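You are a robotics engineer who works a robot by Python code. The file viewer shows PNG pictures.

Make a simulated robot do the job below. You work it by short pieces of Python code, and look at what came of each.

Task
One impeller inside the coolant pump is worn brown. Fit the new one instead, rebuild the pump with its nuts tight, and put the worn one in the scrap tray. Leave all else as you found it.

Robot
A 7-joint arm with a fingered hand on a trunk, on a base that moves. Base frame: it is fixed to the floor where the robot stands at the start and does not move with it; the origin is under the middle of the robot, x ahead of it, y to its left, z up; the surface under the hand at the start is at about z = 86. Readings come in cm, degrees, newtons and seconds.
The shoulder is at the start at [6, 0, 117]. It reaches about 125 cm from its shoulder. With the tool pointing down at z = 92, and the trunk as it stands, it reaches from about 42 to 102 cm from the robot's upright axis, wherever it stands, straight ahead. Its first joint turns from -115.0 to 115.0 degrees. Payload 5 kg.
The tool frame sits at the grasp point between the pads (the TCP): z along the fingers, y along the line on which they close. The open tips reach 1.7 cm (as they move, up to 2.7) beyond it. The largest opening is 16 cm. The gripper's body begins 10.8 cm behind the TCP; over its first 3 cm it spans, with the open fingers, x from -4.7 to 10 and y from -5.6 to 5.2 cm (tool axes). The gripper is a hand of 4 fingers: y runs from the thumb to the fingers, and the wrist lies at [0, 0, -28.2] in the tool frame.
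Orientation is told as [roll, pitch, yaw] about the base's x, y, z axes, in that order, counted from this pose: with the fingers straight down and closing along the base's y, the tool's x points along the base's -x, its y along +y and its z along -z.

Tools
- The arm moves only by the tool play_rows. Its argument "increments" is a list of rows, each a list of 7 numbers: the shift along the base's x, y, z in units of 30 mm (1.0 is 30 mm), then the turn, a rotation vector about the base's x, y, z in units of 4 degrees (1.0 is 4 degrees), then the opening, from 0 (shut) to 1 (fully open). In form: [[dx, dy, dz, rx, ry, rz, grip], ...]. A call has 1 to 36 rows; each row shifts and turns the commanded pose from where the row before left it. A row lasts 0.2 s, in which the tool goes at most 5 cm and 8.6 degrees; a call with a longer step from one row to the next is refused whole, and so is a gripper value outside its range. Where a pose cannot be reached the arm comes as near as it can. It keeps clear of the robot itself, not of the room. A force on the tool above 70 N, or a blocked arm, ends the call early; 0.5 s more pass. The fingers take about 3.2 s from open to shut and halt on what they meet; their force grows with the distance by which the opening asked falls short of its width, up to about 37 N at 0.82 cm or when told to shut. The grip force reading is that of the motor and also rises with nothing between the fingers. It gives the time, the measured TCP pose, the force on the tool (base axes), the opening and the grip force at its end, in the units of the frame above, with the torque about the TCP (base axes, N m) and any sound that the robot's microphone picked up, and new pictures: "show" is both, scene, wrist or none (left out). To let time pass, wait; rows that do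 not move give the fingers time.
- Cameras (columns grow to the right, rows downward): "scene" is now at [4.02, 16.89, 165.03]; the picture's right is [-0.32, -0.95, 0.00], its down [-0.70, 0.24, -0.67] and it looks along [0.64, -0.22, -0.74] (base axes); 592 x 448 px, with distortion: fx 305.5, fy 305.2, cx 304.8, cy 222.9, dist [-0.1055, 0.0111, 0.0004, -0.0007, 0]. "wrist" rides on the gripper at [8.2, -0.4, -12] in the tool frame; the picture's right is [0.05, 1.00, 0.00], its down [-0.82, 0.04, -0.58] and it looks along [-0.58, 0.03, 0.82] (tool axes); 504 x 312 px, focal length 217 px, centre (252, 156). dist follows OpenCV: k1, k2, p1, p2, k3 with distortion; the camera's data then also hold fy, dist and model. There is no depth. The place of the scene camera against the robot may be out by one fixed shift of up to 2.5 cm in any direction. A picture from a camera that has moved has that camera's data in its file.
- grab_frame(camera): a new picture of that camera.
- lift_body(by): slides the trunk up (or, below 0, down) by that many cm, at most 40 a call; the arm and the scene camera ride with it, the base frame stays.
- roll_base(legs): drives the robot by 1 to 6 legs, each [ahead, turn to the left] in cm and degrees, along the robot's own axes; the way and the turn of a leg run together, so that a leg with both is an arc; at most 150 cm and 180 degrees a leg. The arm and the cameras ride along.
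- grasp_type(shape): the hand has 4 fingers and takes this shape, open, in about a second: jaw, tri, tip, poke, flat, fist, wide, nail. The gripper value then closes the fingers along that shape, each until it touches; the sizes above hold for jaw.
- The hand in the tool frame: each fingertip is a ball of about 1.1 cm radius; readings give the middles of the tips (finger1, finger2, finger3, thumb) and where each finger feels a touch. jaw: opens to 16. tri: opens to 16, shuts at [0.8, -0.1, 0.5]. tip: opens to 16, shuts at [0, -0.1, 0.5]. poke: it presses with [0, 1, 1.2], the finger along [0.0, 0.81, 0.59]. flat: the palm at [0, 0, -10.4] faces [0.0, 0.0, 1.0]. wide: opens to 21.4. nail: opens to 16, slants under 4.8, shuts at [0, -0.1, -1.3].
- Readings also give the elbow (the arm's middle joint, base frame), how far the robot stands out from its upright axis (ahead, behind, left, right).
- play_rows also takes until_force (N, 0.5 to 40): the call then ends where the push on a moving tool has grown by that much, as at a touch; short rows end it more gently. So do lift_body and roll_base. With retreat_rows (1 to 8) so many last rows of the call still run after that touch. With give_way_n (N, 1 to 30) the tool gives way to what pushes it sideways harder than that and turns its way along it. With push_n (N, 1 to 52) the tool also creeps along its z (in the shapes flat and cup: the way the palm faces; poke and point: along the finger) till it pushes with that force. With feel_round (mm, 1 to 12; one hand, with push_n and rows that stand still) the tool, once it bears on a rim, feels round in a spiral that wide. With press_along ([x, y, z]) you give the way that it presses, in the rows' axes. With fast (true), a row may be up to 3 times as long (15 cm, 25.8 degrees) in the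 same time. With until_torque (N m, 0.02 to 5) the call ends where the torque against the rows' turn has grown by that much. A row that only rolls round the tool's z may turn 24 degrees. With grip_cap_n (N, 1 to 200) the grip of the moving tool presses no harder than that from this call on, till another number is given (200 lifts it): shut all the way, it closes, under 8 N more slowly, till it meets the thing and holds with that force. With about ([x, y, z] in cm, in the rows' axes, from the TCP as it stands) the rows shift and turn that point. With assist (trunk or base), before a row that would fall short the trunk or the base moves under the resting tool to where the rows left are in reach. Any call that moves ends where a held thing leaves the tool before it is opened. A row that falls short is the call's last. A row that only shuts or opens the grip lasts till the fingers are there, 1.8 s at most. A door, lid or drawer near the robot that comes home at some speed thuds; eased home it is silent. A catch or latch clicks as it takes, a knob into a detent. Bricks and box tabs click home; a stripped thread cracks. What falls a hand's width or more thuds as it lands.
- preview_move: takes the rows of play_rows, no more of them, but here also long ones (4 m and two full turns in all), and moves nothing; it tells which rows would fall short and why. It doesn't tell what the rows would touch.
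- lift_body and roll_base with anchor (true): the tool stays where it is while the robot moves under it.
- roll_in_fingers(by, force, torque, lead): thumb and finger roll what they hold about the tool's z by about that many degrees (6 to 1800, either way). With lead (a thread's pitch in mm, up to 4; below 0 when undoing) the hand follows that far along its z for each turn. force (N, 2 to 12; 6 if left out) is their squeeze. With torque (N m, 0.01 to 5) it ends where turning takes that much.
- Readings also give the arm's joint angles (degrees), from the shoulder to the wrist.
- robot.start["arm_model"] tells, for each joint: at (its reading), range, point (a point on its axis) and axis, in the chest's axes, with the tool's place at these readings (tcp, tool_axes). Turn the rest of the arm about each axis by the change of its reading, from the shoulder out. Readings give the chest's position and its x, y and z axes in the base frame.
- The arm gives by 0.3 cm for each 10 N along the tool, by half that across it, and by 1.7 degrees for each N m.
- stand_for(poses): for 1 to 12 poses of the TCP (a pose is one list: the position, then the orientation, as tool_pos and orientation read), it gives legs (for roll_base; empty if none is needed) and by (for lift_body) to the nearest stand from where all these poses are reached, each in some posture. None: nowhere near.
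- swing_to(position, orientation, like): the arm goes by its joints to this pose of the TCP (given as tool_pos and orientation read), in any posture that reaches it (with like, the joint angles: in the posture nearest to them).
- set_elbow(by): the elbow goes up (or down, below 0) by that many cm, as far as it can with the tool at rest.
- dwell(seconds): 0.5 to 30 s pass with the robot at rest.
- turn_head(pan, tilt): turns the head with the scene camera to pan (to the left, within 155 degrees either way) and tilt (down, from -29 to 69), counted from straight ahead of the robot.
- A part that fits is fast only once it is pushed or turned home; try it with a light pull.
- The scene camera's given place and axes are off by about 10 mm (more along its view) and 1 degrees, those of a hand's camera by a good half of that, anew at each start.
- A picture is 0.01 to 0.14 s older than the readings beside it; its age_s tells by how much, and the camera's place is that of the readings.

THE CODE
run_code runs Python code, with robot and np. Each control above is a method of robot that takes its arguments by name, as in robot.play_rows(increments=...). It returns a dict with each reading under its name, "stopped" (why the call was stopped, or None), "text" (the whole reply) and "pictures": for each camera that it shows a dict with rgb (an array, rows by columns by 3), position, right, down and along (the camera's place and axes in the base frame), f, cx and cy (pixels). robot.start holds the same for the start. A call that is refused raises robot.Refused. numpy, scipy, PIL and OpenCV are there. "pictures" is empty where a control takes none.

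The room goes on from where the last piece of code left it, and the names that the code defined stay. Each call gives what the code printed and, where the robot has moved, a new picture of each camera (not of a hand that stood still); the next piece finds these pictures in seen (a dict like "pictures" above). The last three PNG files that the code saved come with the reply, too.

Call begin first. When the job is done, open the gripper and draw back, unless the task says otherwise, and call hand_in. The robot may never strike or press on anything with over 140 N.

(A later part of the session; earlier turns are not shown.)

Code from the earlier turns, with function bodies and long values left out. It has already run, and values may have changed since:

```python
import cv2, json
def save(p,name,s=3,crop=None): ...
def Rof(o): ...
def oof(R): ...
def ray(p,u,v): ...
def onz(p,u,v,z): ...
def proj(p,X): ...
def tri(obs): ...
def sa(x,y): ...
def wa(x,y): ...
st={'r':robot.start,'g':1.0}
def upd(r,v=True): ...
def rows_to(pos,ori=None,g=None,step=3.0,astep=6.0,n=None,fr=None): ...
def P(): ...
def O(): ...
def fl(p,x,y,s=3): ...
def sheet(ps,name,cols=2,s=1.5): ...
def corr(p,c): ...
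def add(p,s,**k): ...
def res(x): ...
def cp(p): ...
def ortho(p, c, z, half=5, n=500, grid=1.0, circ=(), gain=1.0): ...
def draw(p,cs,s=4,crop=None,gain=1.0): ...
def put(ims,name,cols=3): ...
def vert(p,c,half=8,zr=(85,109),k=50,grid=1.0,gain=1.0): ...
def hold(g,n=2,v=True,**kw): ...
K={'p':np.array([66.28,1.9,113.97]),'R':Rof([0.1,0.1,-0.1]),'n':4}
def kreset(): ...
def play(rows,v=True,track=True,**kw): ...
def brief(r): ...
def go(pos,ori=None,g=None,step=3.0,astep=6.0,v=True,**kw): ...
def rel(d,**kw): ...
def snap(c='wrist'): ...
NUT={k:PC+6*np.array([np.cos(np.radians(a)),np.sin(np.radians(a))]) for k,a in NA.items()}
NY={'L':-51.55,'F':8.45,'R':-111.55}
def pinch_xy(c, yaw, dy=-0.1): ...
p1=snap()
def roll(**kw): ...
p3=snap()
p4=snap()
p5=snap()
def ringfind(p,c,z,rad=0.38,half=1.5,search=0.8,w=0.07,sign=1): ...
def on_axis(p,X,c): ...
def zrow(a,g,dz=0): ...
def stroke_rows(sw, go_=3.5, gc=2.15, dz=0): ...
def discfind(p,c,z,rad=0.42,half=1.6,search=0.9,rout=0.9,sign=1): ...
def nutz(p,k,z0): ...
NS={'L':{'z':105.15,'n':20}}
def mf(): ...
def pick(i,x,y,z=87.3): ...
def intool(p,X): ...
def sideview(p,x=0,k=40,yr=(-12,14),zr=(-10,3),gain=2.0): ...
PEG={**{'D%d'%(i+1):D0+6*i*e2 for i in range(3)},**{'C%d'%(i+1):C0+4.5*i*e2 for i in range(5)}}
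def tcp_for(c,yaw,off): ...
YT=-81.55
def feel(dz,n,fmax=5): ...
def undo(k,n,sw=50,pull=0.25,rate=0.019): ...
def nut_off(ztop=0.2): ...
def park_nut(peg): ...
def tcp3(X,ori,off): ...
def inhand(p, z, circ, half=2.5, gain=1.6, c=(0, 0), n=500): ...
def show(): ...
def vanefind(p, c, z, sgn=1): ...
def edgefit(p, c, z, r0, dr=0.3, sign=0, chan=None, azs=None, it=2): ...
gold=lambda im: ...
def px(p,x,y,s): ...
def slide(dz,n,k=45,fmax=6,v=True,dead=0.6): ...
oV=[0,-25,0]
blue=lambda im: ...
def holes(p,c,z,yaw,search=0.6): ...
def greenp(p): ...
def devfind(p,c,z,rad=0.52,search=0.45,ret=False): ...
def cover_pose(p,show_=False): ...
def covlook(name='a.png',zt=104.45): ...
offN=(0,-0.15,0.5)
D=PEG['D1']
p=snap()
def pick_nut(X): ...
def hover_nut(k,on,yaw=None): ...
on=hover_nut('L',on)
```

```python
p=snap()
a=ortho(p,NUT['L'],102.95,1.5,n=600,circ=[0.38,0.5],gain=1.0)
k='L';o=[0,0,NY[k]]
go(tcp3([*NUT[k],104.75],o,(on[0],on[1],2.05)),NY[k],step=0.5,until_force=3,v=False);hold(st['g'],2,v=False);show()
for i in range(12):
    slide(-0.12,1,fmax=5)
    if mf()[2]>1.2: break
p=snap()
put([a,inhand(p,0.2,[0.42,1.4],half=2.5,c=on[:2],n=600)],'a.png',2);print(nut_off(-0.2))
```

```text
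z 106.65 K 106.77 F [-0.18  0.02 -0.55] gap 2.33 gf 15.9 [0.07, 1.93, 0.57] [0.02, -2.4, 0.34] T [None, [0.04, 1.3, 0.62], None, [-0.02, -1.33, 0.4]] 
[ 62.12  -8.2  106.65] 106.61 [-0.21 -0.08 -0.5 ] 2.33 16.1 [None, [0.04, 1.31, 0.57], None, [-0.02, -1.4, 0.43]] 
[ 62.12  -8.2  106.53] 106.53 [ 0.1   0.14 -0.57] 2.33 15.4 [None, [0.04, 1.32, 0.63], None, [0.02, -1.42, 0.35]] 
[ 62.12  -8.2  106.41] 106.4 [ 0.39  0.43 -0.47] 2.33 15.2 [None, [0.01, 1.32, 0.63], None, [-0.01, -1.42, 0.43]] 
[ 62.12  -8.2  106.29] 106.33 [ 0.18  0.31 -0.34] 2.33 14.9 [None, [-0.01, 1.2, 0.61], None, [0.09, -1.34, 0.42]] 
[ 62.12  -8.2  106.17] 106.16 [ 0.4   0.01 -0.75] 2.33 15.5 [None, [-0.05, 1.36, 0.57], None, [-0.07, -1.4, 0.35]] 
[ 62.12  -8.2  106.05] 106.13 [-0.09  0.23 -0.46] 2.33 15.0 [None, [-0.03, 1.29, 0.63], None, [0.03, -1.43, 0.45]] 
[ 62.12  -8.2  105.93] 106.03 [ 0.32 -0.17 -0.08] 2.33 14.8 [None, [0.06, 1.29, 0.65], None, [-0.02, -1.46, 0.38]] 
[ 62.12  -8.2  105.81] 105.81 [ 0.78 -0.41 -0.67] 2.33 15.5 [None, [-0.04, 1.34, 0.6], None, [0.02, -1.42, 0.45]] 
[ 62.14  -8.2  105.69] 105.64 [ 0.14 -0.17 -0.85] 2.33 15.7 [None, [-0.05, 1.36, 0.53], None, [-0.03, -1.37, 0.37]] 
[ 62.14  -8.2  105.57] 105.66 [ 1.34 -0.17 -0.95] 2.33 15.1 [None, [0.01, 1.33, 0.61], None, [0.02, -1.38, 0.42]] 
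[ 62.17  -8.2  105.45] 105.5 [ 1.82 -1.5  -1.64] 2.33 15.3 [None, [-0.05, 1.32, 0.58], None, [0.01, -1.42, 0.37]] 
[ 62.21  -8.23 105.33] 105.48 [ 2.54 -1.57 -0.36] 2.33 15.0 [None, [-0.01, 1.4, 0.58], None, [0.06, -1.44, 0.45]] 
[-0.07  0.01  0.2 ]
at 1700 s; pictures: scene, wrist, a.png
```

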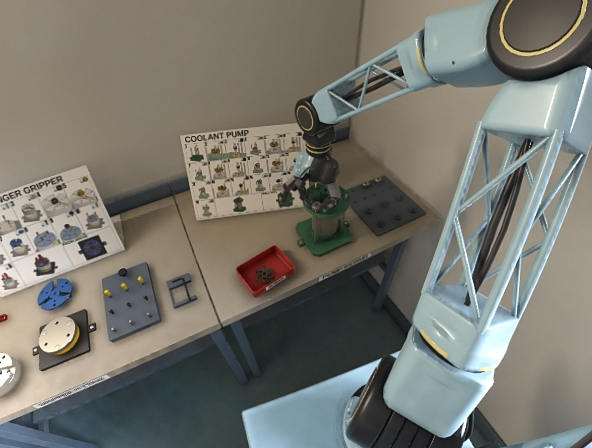

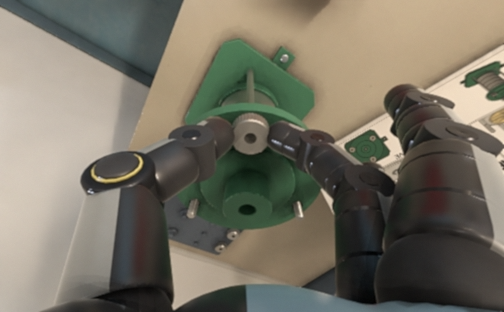

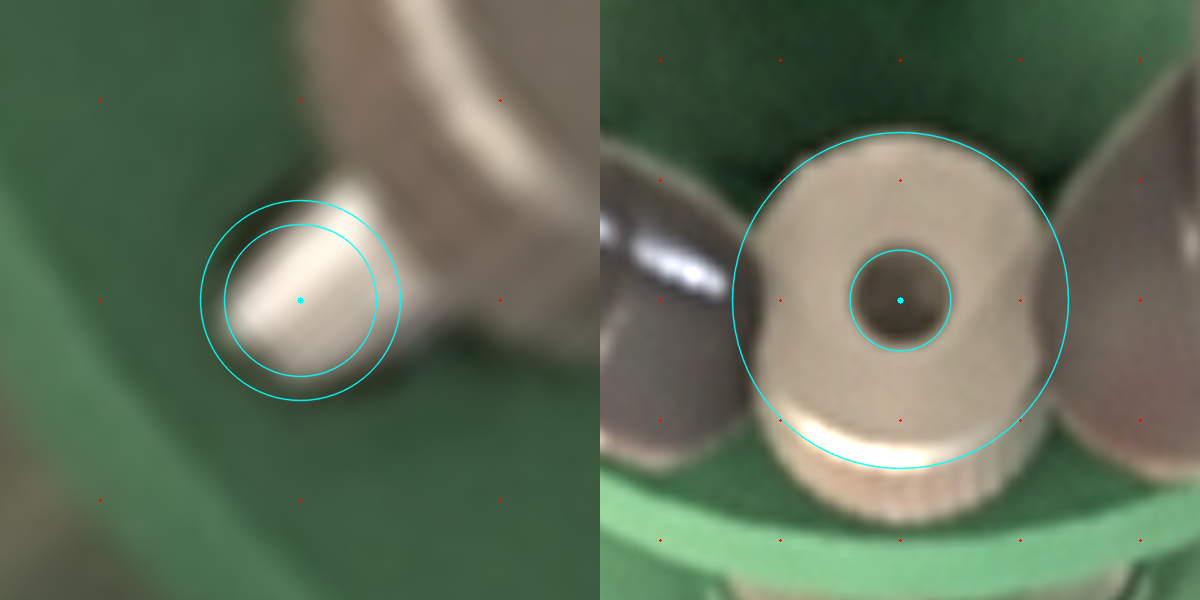

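```python
slide(-0.05,3,fmax=5)
for i in range(3):
    r=play([zrow(-25/3,st['g'])]+[zrow(0,st['g'])]*3,v=False,track=False);print(O(),mf(),r['moment'],r['tool_pos'],r.get('sound',''))
print(r['text'])
```

```text
[ 62.26  -8.26 105.28] 105.42 [ 0.36 -0.64  2.26] 2.36 15.1 [None, [0.08, 1.34, 0.57], None, [-0.03, -1.38, 0.41]] 
[ 62.26  -8.28 105.23] 105.4 [ 0.66 -0.53  3.08] 2.36 15.7 [None, [-0.07, 1.28, 0.6], None, [-0.01, -1.38, 0.36]] 
[ 62.28  -8.28 105.18] 105.4 [ 0.55 -0.7   3.43] 2.36 16.7 [None, [-0.01, 1.37, 0.59], None, [-0.05, -1.46, 0.39]] 
[  0.    0.2 -59.8] [ 0.51 -1.03  3.78] [-0.03, -0.05, 0.05] [62.14, -8.3, 105.39] 
[  0.1   0.4 -68.1] [ 0.75 -0.71  3.49] [0.0, -0.04, 0.01] [62.14, -8.31, 105.38] 
[  0.1   0.3 -76.4] [-0.01 -0.09  4.05] [0.01, -0.01, 0.03] [62.15, -8.32, 105.37] 
clock: 1705.7
tool_pos: [62.15, -8.32, 105.37]
orientation: [0.1, 0.3, -76.4]
wrist_force: [0.7, -0.7, 3.6]
mean force: [-0.01, -0.09, 4.05]
moment: [0.01, -0.01, 0.03]
finger_gap: 2.34
grip_force: 16.2
shape: tip
fingertips: [[2.99, 9.4, 0.59], [0.07, 1.93, 0.57], [-2.98, 9.37, 0.56], [0.02, -2.4, 0.34]]
touch: [-, [-0.07, 1.38, 0.6], -, [0.04, -1.37, 0.28]]
joint angles: [48.2, 26.9, 49.0, 114.6, -26.0, 50.0, 1.3]
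elbow: [25.27, -16.65, 160.27]
joints allow a turn about the tool's z of: [250.0, -210.0]
trunk travel left (down, up): [-52.4, 46.6]
robot x, y, heading: [0.02, 0.02, -0.0]
stands out: [73.6, 31.0, 35.0, 35.0]
chest position: [-0.02, -0.06, 116.92]
chest axes: [[1.0, 0.0, 0.0001], [0.0, 1.0, 0.0], [-0.0001, 0.0, 1.0]]
head pan, tilt: [-18.9, 47.9]
at 1706 s; pictures: scene, wrist
```

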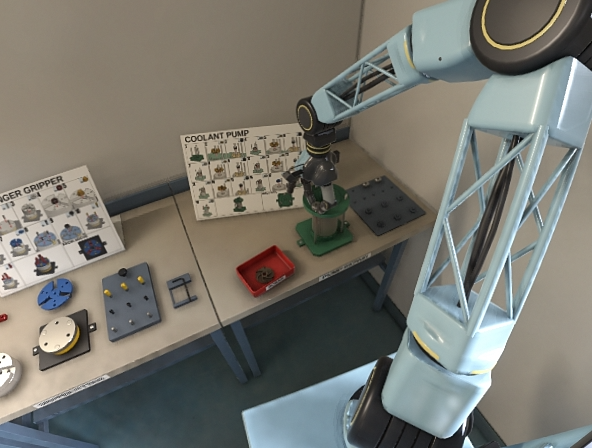

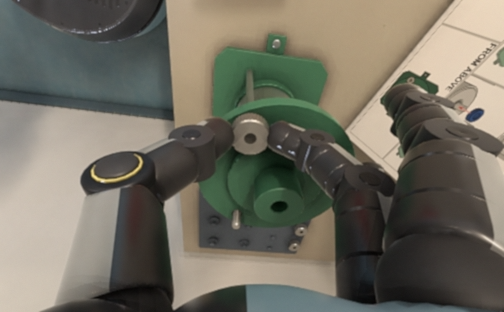

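```python
SC={k:{'n':0,'z':105.25} for k in 'LFR'}
def screw(k,n,sw=50,tq=0.1,push=0.08,rate=0.019,look=4):
    s=SC[k]
    for i in range(n):
        zt=max(105.0,s['z']+0.1)
        go_,gc=3.5/16,2.0/16
        d=np.r_[s.get('c',NUT[k]),zt]-K['p']; a=sw/3
        back=(NY[k]+sw/2-oof(K['R'])[2])/3
        rows=[zrow(0,go_),[*(d/3),0,0,0,go_]]+[zrow(back,go_)]*3+[zrow(0,go_),zrow(0,gc),zrow(0,gc,-push)]
        r=play([list(map(float,q)) for q in rows],v=False,track=False)
        if r['stopped']: brief(r);return 'stop'
        y0=oof(K['R'])[2]
        r=play([zrow(-sw/6,gc)]*6+[zrow(0,gc)]*2,v=False,track=False,until_torque=tq)
        s['n']+=1; s['z']-=rate
        if r['stopped']:
            print(k,s['n'],'turned',round(y0-O()[2],1));brief(r);return 'torque'
        if i%look==look-1 or i==n-1:
            zz,lat=nutz(snap(),k,s['z'])
            print(k,s['n'],'F',mf(),'M',r['moment'],'gap',r['finger_gap'],r['grip_force'],'z',round(zz,2),round(s['z'],2),'tcp',r['tool_pos'],r.get('sound',''))
    return 'more'
SC['L']['c']=np.array([62.22,-8.26])
print(screw('L',6,look=1))
# pull test
rel([0,0,0.3],v=False,track=False);hold(st['g'],3,v=False);show()
rel([0,0,-0.22],v=False,track=False)
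```

```text
L 1 F [ 1.73 -3.15 -0.09] M [-0.02, -0.07, 0.03] gap 2.48 22.6 z 105.52 105.23 tcp [62.24, -8.15, 105.43] 
L 2 F [-0.65 -2.34  0.11] M [0.01, -0.06, 0.02] gap 2.43 19.8 z 105.35 105.21 tcp [62.25, -8.16, 105.46] 
L 3 F [-1.02 -3.21  0.38] M [-0.01, 0.01, 0.06] gap 2.48 20.6 z 105.34 105.19 tcp [62.24, -8.15, 105.41] 
L 4 F [ 1.94 -3.52  0.16] M [-0.05, -0.03, 0.03] gap 2.36 15.4 z 105.2 105.17 tcp [62.24, -8.32, 105.21] 
L 5 F [-0.51 -1.18 -0.28] M [0.04, -0.04, 0.01] gap 2.43 19.4 z 105.29 105.15 tcp [62.21, -8.31, 105.16] 
L 6 F [ 0.76 -2.37  0.45] M [0.01, -0.02, 0.04] gap 2.33 15.8 z 105.27 105.14 tcp [62.19, -8.32, 105.21] 
more
  z 105.28 K 105.47 F [ 0.35 -2.95 -4.91] gap 2.25 gf 11.5 [-0.03, 2.12, 0.67] [0.01, -2.42, 0.42] T [None, [-0.13, 1.3, 0.6], None, [0.14, -1.38, 0.39]]
at 1743 s; pictures: scene, wrist
```

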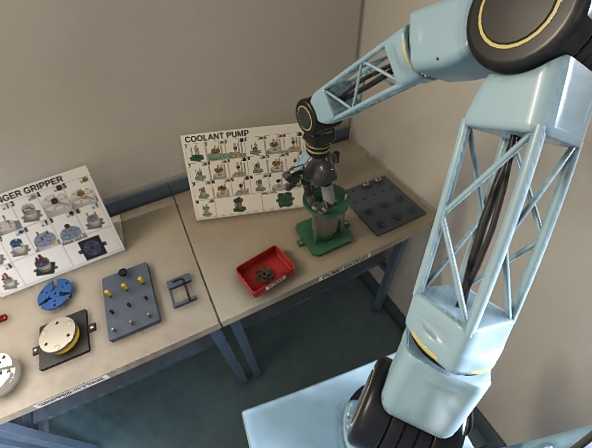

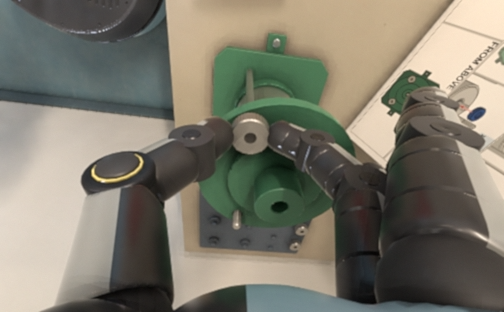

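```python
SC['L']['c']=np.array([62.22,-8.32]);SC['L']['z']=105.2
print(screw('L',18,look=3,push=0.03))
```

```text
L 9 F [ 0.7  -0.09 -0.27] M [-0.01, 0.01, 0.04] gap 2.37 15.9 z 105.28 105.14 tcp [62.24, -8.37, 105.18] 
L 12 F [-0.96 -2.13 -0.1 ] M [0.01, -0.03, 0.03] gap 2.4 17.9 z 105.29 105.09 tcp [62.25, -8.34, 105.3] 
L 15 F [-0.42  0.27 -0.15] M [0.01, -0.02, 0.01] gap 2.49 21.9 z 105.16 105.03 tcp [62.29, -8.31, 105.16] 
L 18 F [ 2.29 -0.72  0.  ] M [0.0, -0.08, -0.01] gap 2.53 23.9 z 105.07 104.97 tcp [62.14, -8.34, 104.99] 
L 21 F [-0.67 -0.29  0.22] M [0.02, -0.05, 0.05] gap 2.45 20.2 z 105.02 104.91 tcp [62.17, -8.28, 104.94] 
L 24 F [-1.   -2.61 -0.21] M [0.0, -0.02, 0.0] gap 2.46 20.6 z 105.03 104.86 tcp [62.16, -8.24, 104.97] 
more
at 1847 s; pictures: scene, wrist
```

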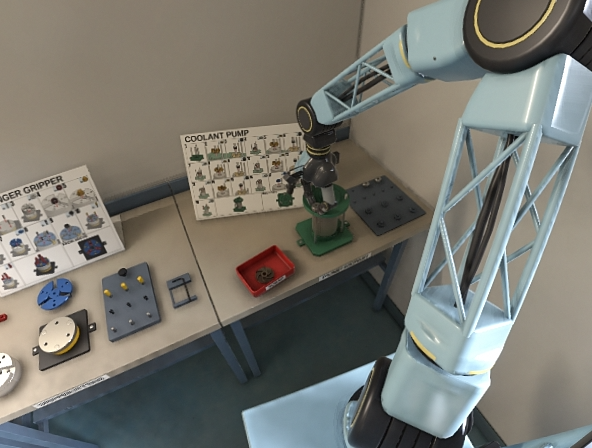

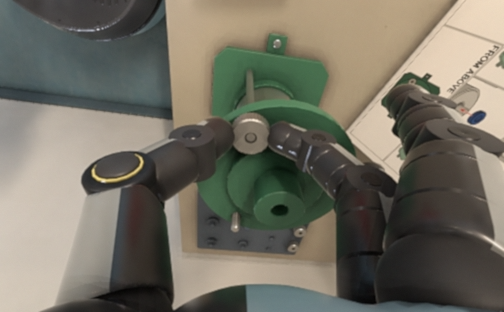

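```python
SC['L']['z']=104.9
print(screw('L',10,look=1,push=0.0))
```

```text
L 25 F [ 0.36 -1.81  1.13] M [-0.04, 0.04, 0.01] gap 2.31 15.0 z 104.86 104.88 tcp [62.14, -8.28, 105.18] 
L 26 F [-1.11 -3.32 -0.12] M [-0.03, -0.02, 0.04] gap 2.41 19.0 z 104.86 104.86 tcp [62.05, -8.24, 105.07] 
L 27 F [-0.24 -2.98  0.41] M [-0.04, 0.07, 0.05] gap 2.55 24.9 z 104.88 104.84 tcp [62.15, -8.29, 105.04] 
L 28 F [-1.06 -3.23 -0.1 ] M [-0.03, 0.03, 0.03] gap 2.37 15.9 z 104.95 104.82 tcp [62.14, -8.31, 105.08] 
L 29 F [-1.56 -3.19  0.09] M [0.01, 0.03, 0.05] gap 2.32 15.5 z 104.91 104.8 tcp [62.19, -8.32, 105.11] 
L 30 F [-0.91 -1.57 -0.35] M [-0.06, 0.04, 0.05] gap 2.56 24.4 z 104.74 104.79 tcp [62.25, -8.25, 104.97] 
L 31 F [ 0.52 -3.73  0.05] M [-0.05, -0.03, 0.08] gap 2.37 16.8 z 104.87 104.77 tcp [62.23, -8.21, 104.98] 
L 32 F [-0.41 -3.4   0.71] M [-0.04, 0.03, 0.06] gap 2.47 20.3 z 105.02 104.75 tcp [62.22, -8.31, 105.18] 
L 33 F [ 3.67 -1.25 15.69] M [-0.02, 0.04, 0.04] gap 2.24 11.4 z 105.35 104.73 tcp [62.19, -8.27, 105.71] 
L 34 F [-1.16 -2.67  0.48] M [-0.04, 0.04, 0.05] gap 2.33 14.3 z 105.1 104.71 tcp [62.23, -8.28, 105.16] 
more
at 1905 s; pictures: scene, wrist
```

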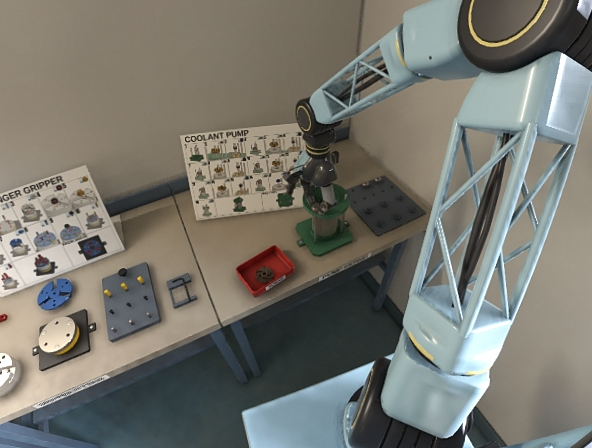

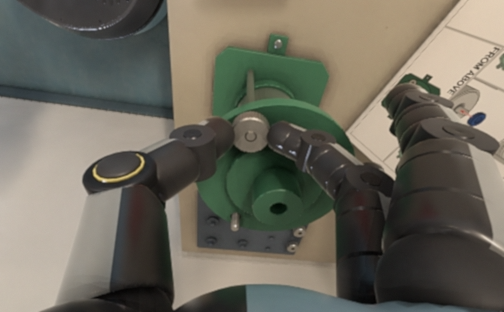

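```python
hold(3.8/16,2,v=False);kreset()
p=snap();top=[inhand(p,p['t'][2]-104.8,[0.42,1.4],half=2,n=500)]
rel([0,0,3],step=0.8,until_force=4,v=False)
rel([0,0,6],step=1.5,v=False)
go([54,-9,114],[0,-35,0],g=10/16,step=2,astep=4,v=False)
go([53,-8.3,103],[0,-35,0],step=1.5,until_force=5)
p=snap();pL=p
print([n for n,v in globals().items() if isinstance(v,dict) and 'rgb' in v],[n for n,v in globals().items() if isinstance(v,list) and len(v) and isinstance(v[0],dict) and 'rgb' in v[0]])
put([vert(p,NUT['L'],3,(101,107),k=100,gain=1.2),cv2.resize(top[0],(600,600))],'a.png',2)
```

```text
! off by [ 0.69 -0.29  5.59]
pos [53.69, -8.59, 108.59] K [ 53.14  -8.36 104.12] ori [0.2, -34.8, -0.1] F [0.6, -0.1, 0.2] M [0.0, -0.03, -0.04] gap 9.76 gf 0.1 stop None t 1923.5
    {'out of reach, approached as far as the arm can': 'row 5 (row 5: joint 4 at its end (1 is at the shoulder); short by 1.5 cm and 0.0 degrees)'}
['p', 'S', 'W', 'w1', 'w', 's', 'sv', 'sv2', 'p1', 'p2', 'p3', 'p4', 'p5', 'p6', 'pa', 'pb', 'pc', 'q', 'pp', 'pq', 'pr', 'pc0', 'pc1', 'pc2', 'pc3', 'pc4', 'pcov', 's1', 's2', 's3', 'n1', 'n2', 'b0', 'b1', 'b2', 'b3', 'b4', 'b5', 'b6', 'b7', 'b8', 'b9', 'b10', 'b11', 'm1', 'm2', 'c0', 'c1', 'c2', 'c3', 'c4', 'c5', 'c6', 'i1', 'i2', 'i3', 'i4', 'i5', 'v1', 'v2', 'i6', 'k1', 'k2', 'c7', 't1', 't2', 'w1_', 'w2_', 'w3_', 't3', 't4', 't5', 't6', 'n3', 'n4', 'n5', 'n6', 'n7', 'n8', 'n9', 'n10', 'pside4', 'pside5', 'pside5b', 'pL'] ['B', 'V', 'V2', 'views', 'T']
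at 1923 s; pictures: scene, wrist, a.png
```

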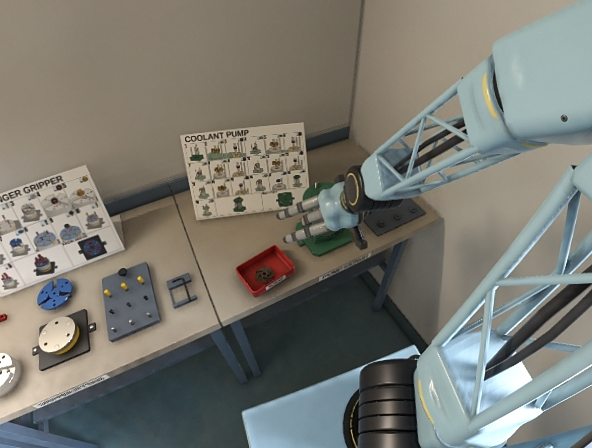

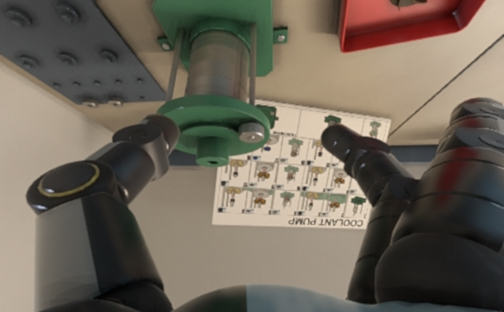

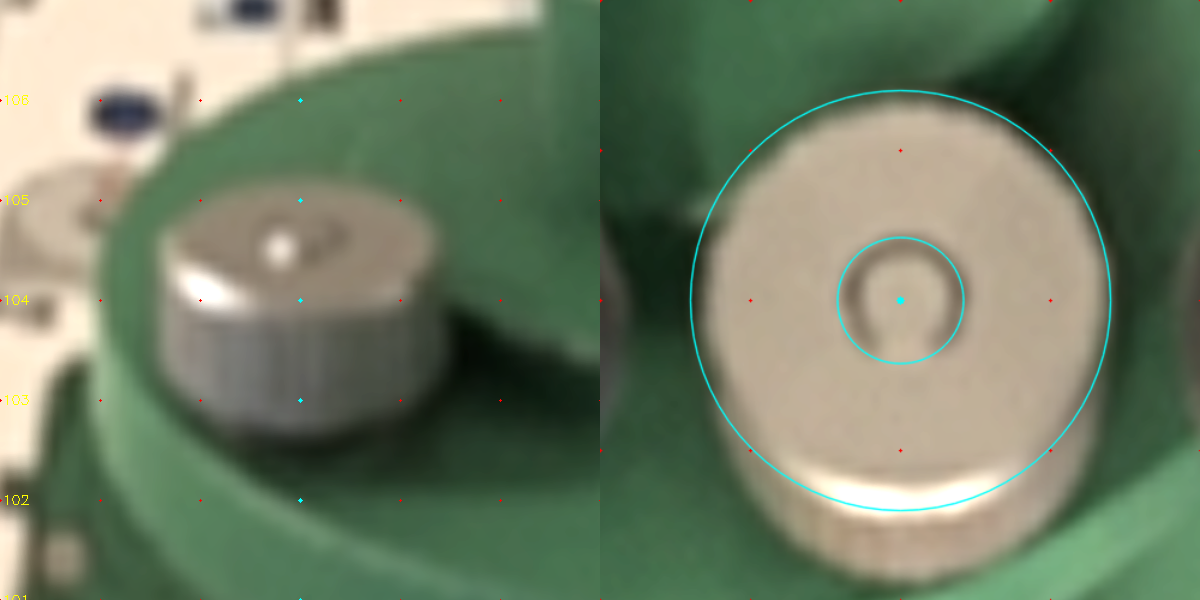

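```python
kreset()
ims=[];names=[]
for n in ['W','w1','w','p1','p2','p3','p4','p5','p6','pa','pb','pc','pp','pq','pr','pc0','n1','n2','s1','s2','s3']:
    q=globals()[n]
    if q['rgb'].shape[1]!=504: continue
    try:
        pos=cp(q)['position'];d=np.linalg.norm(pos-np.r_[NUT['L'],104.7])
        uv=proj(cp(q),np.array([[*NUT['L'],104.7]]))[0]
        print(n,pos,round(d,1),uv)
        if 0<uv[0]<504 and 0<uv[1]<312 and d<35:
            im=vert(q,NUT['L'],2.5,(101.5,106.5),k=70,gain=1.2);cv2.putText(im,n,(280,20),0,0.7,(255,0,0),2);ims.append(im)
    except Exception as e: print(n,e)
put(ims[:15],'a.png',5)
```

```text
W [ 56.17 -13.19 128.44] 25.0 [293.1  74.3]
w1 [ 60.61   9.1  117.4 ] 21.5 [-227.96 -121.85]
w [ 68.88   1.23 111.32] 13.4 [2274.32 1929.56]
p1 [ 57.23  -2.53 120.23] 17.3 [249.42 120.68]
p2 [ 60.66 -13.04 124.16] 20.1 [304.54  75.41]
p3 [ 54.94  -8.62 119.09] 16.1 [248.65 129.32]
p4 [ 57.24  -2.55 119.97] 17.0 [249.38 121.27]
p5 [ 55.12  -5.57 117.68] 15.0 [250.93 136.82]
p6 [ 55.19  -5.13 117.59] 15.0 [249.57 137.25]
pa [ 55.23  -5.15 120.42] 17.5 [249.41 117.92]
pb [ 55.16  -5.21 124.44] 21.2 [249.87  99.8 ]
pc [ 58.63   4.54 125.58] 24.7 [87.26 16.7 ]
pp [ 67.21  19.62 104.82] 28.3 [1160.96  447.31]
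pq [ 80.36 -24.5  104.28] 24.4 [523.46 443.56]
pr [ 82.16 -35.94 109.19] 34.5 [465.96 571.  ]
pc0 [ 58.51 -14.58 121.65] 18.5 [320.4   79.46]
n1 [ 63.7  -27.54 105.59] 19.4 [-216.11  517.77]
n2 [ 63.84 -27.44 103.68] 19.3 [-120.99  418.03]
s1 [ 59.35 -14.35 117.25] 14.2 [344.46  86.45]
s2 [ 60.99  -7.26 121.68] 17.0 [253.55  30.78]
s3 [ 65.32  10.11 109.64] 19.3 [207.23 146.44]
at 1923 s; pictures: a.png
```

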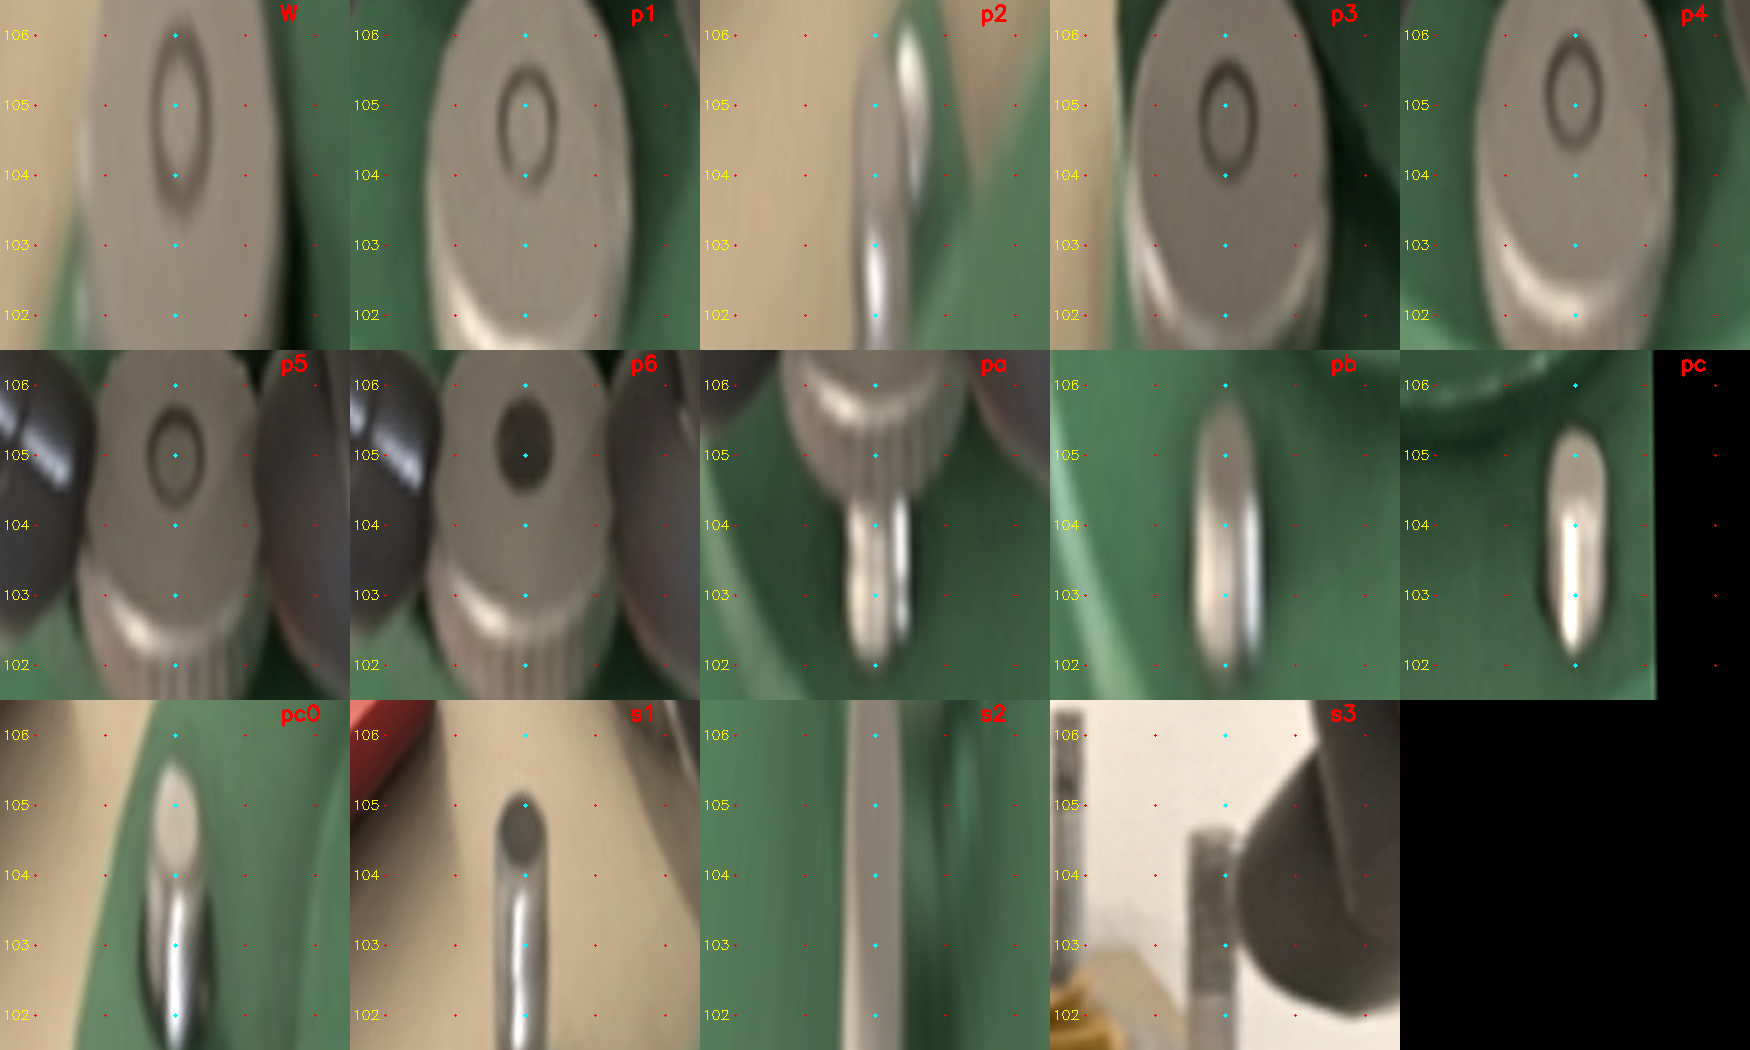

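```python
print(p1.get('tp'),p1.get('to'),p3.get('tp'),p3.get('to'),p5.get('tp'),p5.get('to'))
go([56,-9,114],[0,-25,0],step=2,astep=4,v=False)
go([*NUT['L'],114],NY['L'],g=3.8/16,step=2,astep=4,v=False)
go([*NUT['L'],108.2],NY['L'],step=1,until_force=4);hold(3.8/16,2,v=False)
p=snap();print(cp(p)['position'],cp(p1)['position'])
def nutcrop(q,k,z=104.75,half=1.8,n=540):
    X=discfind(q,NUT[k],z,rad=1.3,rout=1.7,half=2.6,search=0.5,sign=-1)[0]
    return ortho(q,X,z,half,n,grid=0,gain=1.2)
put([ortho(q,NUT['L'],104.75,1.8,540,grid=0,gain=1.2) for q in (p1,p,p4)],'a.png',3)
```

```text
[ 62.24  -8.13 107.61] [  0.    0.2 -51.6] [ 62.07  -8.08 106.29] [-0.5  1.7  2. ] [ 62.11  -8.24 104.94] [ -0.2   0.2 -23.6]
pos [62.19, -8.17, 108.1] K [ 62.17  -8.22 108.18] ori [0.0, 0.1, -51.5] F [-0.2, 0.3, -0.1] M [-0.01, 0.01, -0.02] gap 3.85 gf 0.0 stop None t 1930.9
[ 57.21  -2.58 120.79] [ 57.23  -2.53 120.23]
at 1931 s; pictures: scene, wrist, a.png
```

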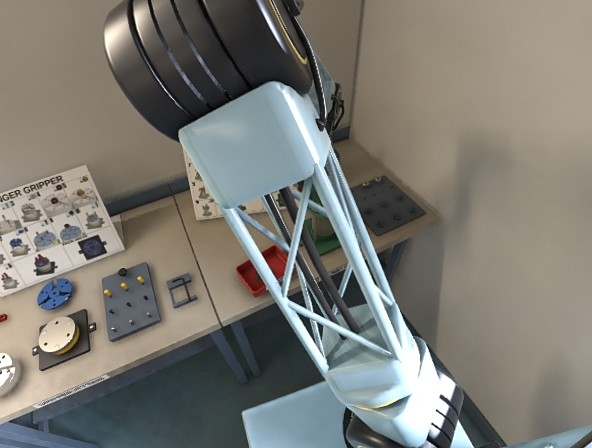

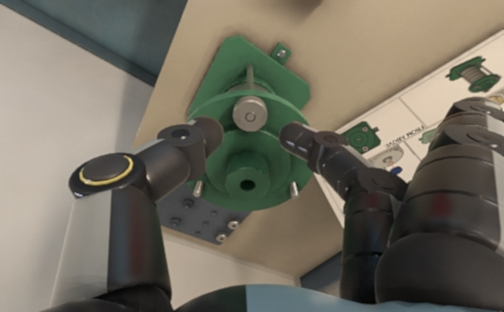

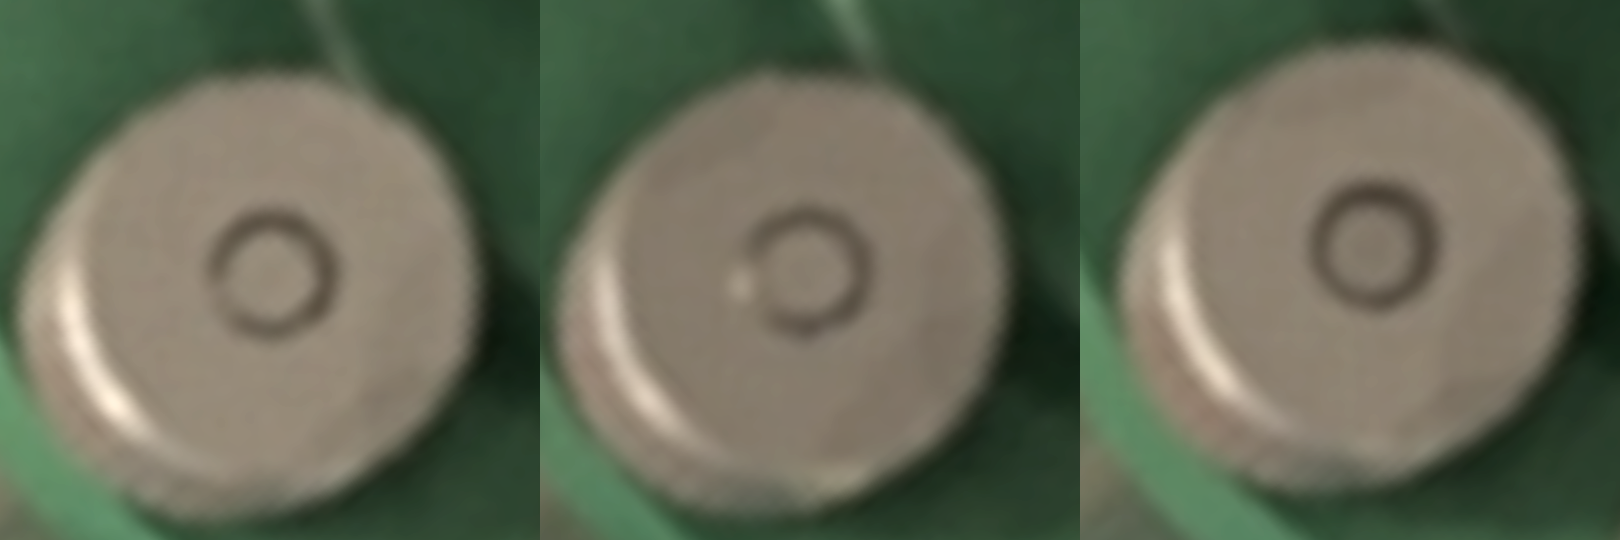

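```python
def mz(n=4):
    v=[];
    for i in range(n):
        r=robot.dwell(seconds=0.5);upd(r,False);v.append(r['moment'][2])
    return round(float(np.mean(v)),3)
def knurl(p,k,z=104.0,r=1.38):
    # unrolled side of the nut, by azimuth in the base frame
    q=cp(p);X0=discfind(p,NUT[k],104.62,rad=1.3,rout=1.7,half=2.6,search=0.5,sign=-1)[0] if False else np.r_[NUT[k],0]
    a0=np.degrees(np.arctan2(*(q['position'][:2]-NUT[k])[::-1]))
    return a0
go([62.2,-8.29,106],NY['L']+20,step=0.8,astep=4,v=False)
go([62.2,-8.29,105.1],NY['L']+20,step=0.3,until_force=3,v=False)
feel(-0.08,5,fmax=1.2)
hold(2.0/16,3);print(mz())
p=snap();ims=[cv2.resize(p['rgb'][105:165,215:285],None,fx=6,fy=6,interpolation=cv2.INTER_CUBIC)]
for i in range(7):
    r=play([zrow(-3,st['g'])]+[zrow(0,st['g'])]*2,v=False,track=False,until_torque=0.15)
    ex={k:v for k,v in r.items() if 'sound' in k or 'hear' in k}
    print(O(),r['moment'][2],mz(3),mf(),r['finger_gap'],r['grip_force'],r['touch'],r['stopped'],ex)
    p=snap();ims.append(cv2.resize(p['rgb'][105:165,215:285],None,fx=6,fy=6,interpolation=cv2.INTER_CUBIC))
    if r['stopped']: break
put(ims,'a.png',4)
```

```text
105.01 [62.36, -8.28, 105.07] [ 0.38 -0.46 -0.24] gap 3.85 0.2 None 
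104.93 [62.2, -8.35, 104.91] [-0.05  0.01 -0.13] gap 3.85 0.1 None 
104.85 [62.13, -8.24, 104.81] [-0.02  0.41  0.09] gap 3.85 0.0 None 
104.77 [62.14, -8.39, 104.8] [-0.01  0.09  0.16] gap 3.85 0.1 None 
104.69 [62.14, -8.38, 104.75] [-0.12 -0.25  1.64] gap 3.85 0.0 [None, None, None, [-0.65, -3.45, 1.9]] 
pos [62.18, -8.36, 104.58] K [ 62.23  -8.29 104.69] ori [-0.3, 0.2, -31.7] F [-0.7, -1.4, 0.8] M [-0.04, 0.03, -0.02] gap 2.46 gf 21.0 stop None t 1940.5
    {'mean force': [-0.51, -0.7, 1.14], 'touch': [None, [0.09, 1.42, 0.52], None, [-0.11, -1.5, 0.49]]}
-0.032
[ -0.2  -0.2 -34.9] 0.04 0.017 [-1.78 -3.27  0.43] 2.45 20.0 [None, [-0.01, 1.34, 0.45], None, [-0.11, -1.52, 0.51]] None {}
[ -0.2  -0.1 -37.9] 0.07 0.05 [-1.79 -2.48  0.45] 2.45 20.1 [None, [0.01, 1.25, 0.47], None, [-0.06, -1.54, 0.51]] None {}
[  0.2   0.  -40.8] 0.06 0.023 [-3.92 -2.74  0.91] 2.45 20.2 [None, [0.02, 1.23, 0.42], None, [-0.16, -1.68, 0.6]] None {}
[ -0.1  -0.1 -43.6] 0.02 0.04 [-2.39 -2.77  0.16] 2.45 19.9 [None, [0.04, 1.31, 0.53], None, [-0.07, -1.55, 0.4]] None {}
[  0.   -0.1 -46.3] 0.03 0.03 [-0.76 -1.37 -0.02] 2.45 19.6 [None, [-0.01, 1.29, 0.54], None, [-0.03, -1.42, 0.38]] None {}
[ -0.3  -0.1 -49.4] 0.06 0.037 [-2.73 -0.31  0.48] 2.45 19.6 [None, [0.04, 1.39, 0.5], None, [-0.04, -1.34, 0.38]] None {}
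[  0.2   0.3 -52.9] 0.01 0.047 [-2.67  0.45  0.94] 2.45 20.1 [None, [0.03, 1.36, 0.46], None, [-0.06, -1.55, 0.46]] None {}
at 1958 s; pictures: scene, wrist, a.png
```

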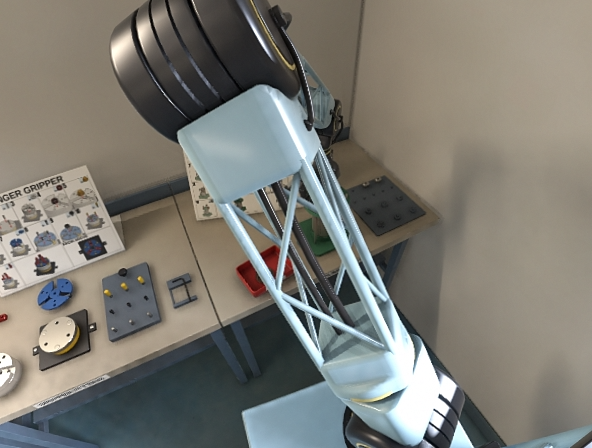

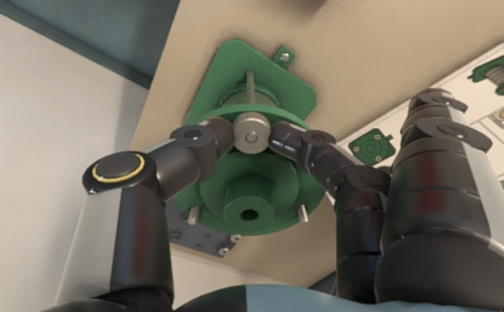

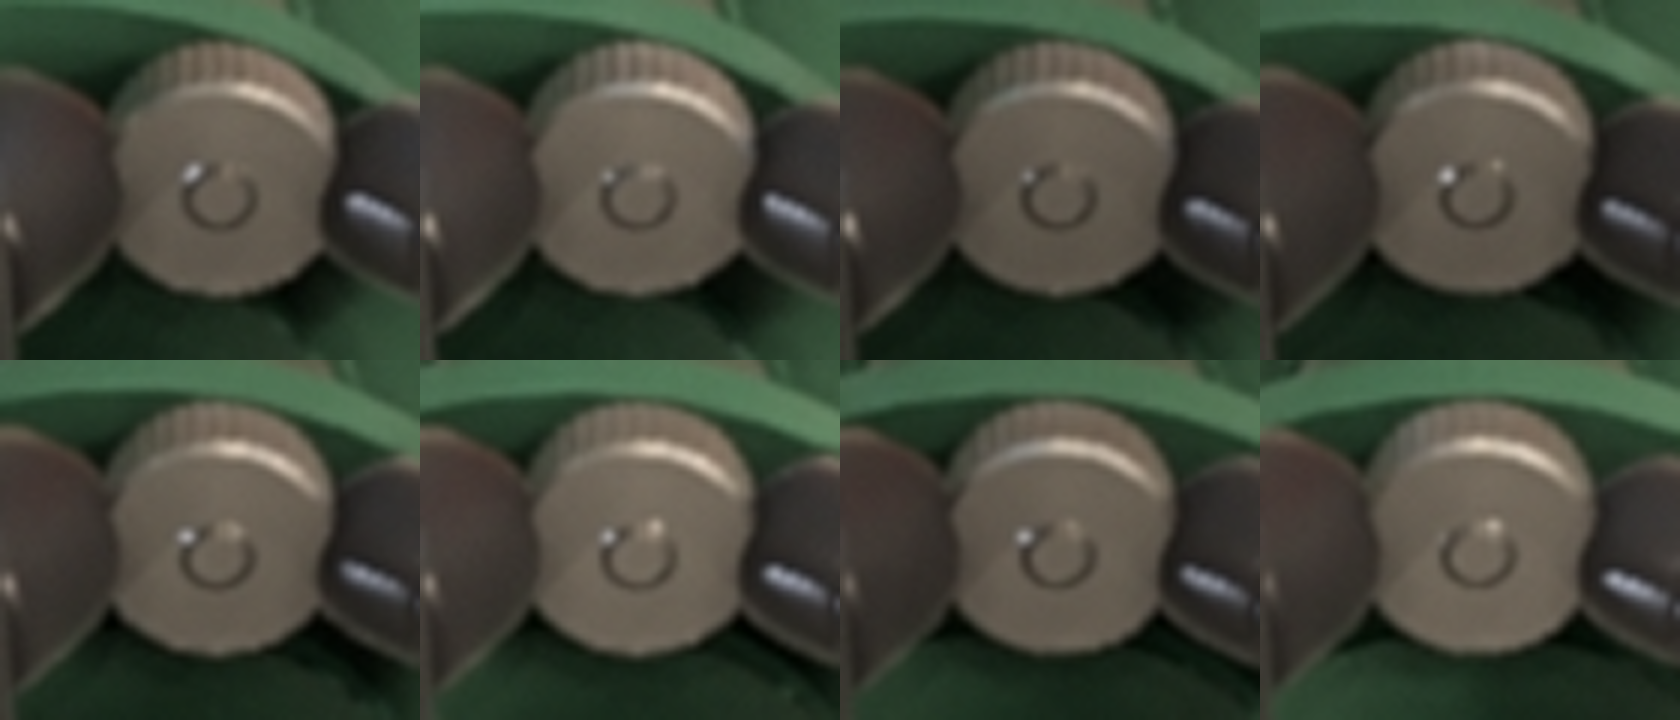

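```python
def extras(r): return {k:r[k] for k in r if k not in robot.start and not k.startswith('joints allow') and k not in ('mean force','touch')}
def stroke(k,zt=104.8,sw=50,tq=0.1,gc=2.0,push=0,pic=True):
    s=SC[k];go_=3.5/16;gc=gc/16
    d=np.r_[s.get('c',NUT[k]),zt]-K['p']
    back=(NY[k]+sw/2-oof(K['R'])[2])/3
    rows=[zrow(0,go_),[*(d/3),0,0,0,go_]]+[zrow(back,go_)]*3+[zrow(0,go_),zrow(0,gc),zrow(0,gc,-push)]
    r=play([list(map(float,q)) for q in rows],v=False,track=False);e1=extras(r)
    if r['stopped']: brief(r);return 'stop'
    y0=O()[2]
    r=play([zrow(-sw/8,gc)]*8+[zrow(0,gc)]*2,v=False,track=False,until_torque=tq);s['n']+=1
    print(k,s['n'],'turned',round(y0-O()[2],1),'F',mf(),'Mz',r['moment'][2],'gap',r['finger_gap'],r['grip_force'],'tcp',r['tool_pos'],r['stopped'],e1,extras(r))
    return r['stopped']
def ncrop():
    p=snap();return cv2.resize(p['rgb'][105:165,215:285],None,fx=6,fy=6,interpolation=cv2.INTER_CUBIC)
SC['L']['c']=np.array([62.18,-8.32])
ims=[]
for i in range(4):
    s_=stroke('L');ims.append(ncrop())
    if s_: break
put(ims,'a.png',4)
```

```text
L 35 turned 49.6 F [-1.5   0.12 -0.15] Mz 0.05 gap 2.44 20.1 tcp [62.1, -8.36, 104.59] None {} {}
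L 36 turned 48.1 F [-2.   12.11 -0.02] Mz 0.0 gap 2.26 11.0 tcp [62.12, -7.87, 104.67] None {} {}
L 37 turned 17.6 F [ 0.2 -1.   0.2] Mz 0.02 gap 1.94 0.1 tcp [62.27, -8.23, 104.85] stopped in row 4: the torque grew by the amount asked; the commanded pose is now the measured one {} {'stopped in row 4': 'the torque grew by the amount asked; the commanded pose is now the measured one'}
at 1976 s; pictures: scene, wrist, a.png
```

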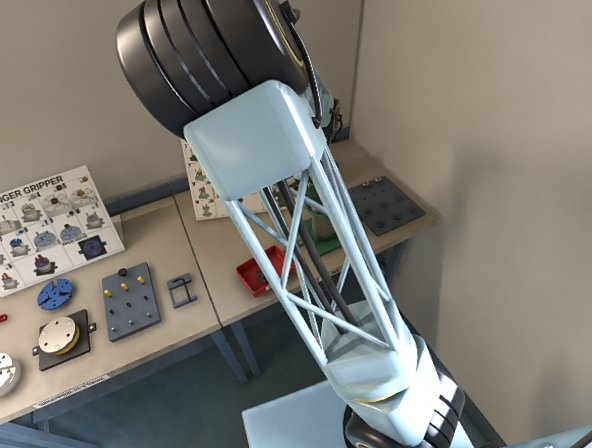

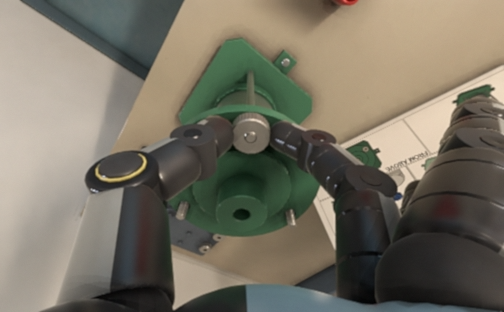

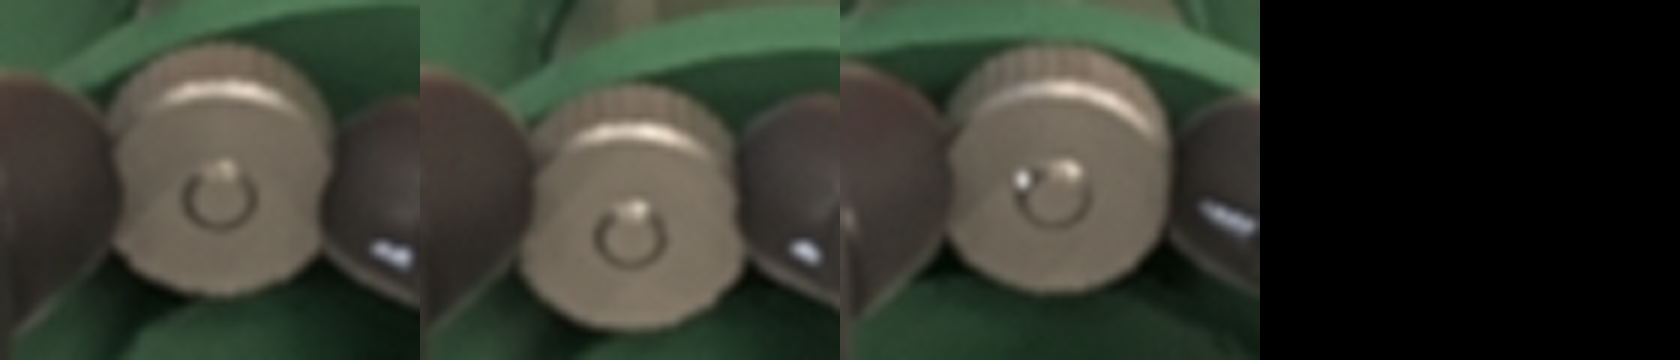

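```python
print(st['r']['text'])
r=robot.dwell(seconds=0.6);upd(r,False);print(r['text'])
p=snap();put([inhand(p,0.2,[0.42,1.4],half=4,n=800)],'a.png',1)
```

```text
clock: 1975.9
tool_pos: [62.27, -8.23, 104.85]
orientation: [-0.2, 0.2, -46.5]
wrist_force: [0.2, -1.0, 0.2]
moment: [-0.03, -0.02, 0.02]
finger_gap: 1.94
grip_force: 0.1
shape: tip
fingertips: [[2.98, 12.45, -1.54], [-0.01, 2.2, 0.69], [-2.96, 12.43, -1.44], [0.0, -2.42, 0.55]]
touch: [-, [-0.09, 1.3, 0.66], -, [0.03, -1.33, 0.56]]
joint angles: [-36.6, 31.0, -57.0, 114.7, 33.0, 52.4, -81.4]
elbow: [30.34, 13.55, 158.31]
joints allow a turn about the tool's z of: [280.0, -180.0]
trunk travel left (down, up): [-52.3, 46.7]
robot x, y, heading: [0.02, 0.02, -0.0]
stands out: [75.1, 31.0, 35.0, 35.0]
chest position: [0.03, -0.05, 116.88]
chest axes: [[1.0, 0.0, -0.0001], [0.0, 1.0, -0.0002], [0.0001, 0.0002, 1.0]]
head pan, tilt: [-18.9, 47.9]
stopped in row 4: the torque grew by the amount asked; the commanded pose is now the measured one
clock: 1976.5
tool_pos: [62.26, -8.24, 104.83]
orientation: [-0.1, 0.2, -46.6]
wrist_force: [0.7, -1.9, -0.6]
mean force: [0.11, -1.14, -0.42]
moment: [0.0, -0.01, 0.04]
finger_gap: 1.99
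grip_force: 0.1
shape: tip
fingertips: [[2.98, 12.45, -1.54], [-0.01, 2.2, 0.69], [-2.96, 12.43, -1.44], [0.0, -2.42, 0.55]]
touch: [-, [-0.03, 1.3, 0.72], -, [0.04, -1.45, 0.59]]
joint angles: [-36.6, 31.0, -57.0, 114.8, 33.1, 52.4, -81.4]
elbow: [30.34, 13.55, 158.31]
trunk travel left (down, up): [-52.3, 46.7]
robot x, y, heading: [0.02, 0.02, -0.0]
stands out: [75.1, 31.0, 35.0, 35.0]
chest position: [0.03, -0.06, 116.89]
chest axes: [[1.0, 0.0, -0.0001], [0.0, 1.0, 0.0], [0.0001, 0.0, 1.0]]
head pan, tilt: [-18.9, 47.9]
at 1976 s; pictures: scene, wrist, a.png
```

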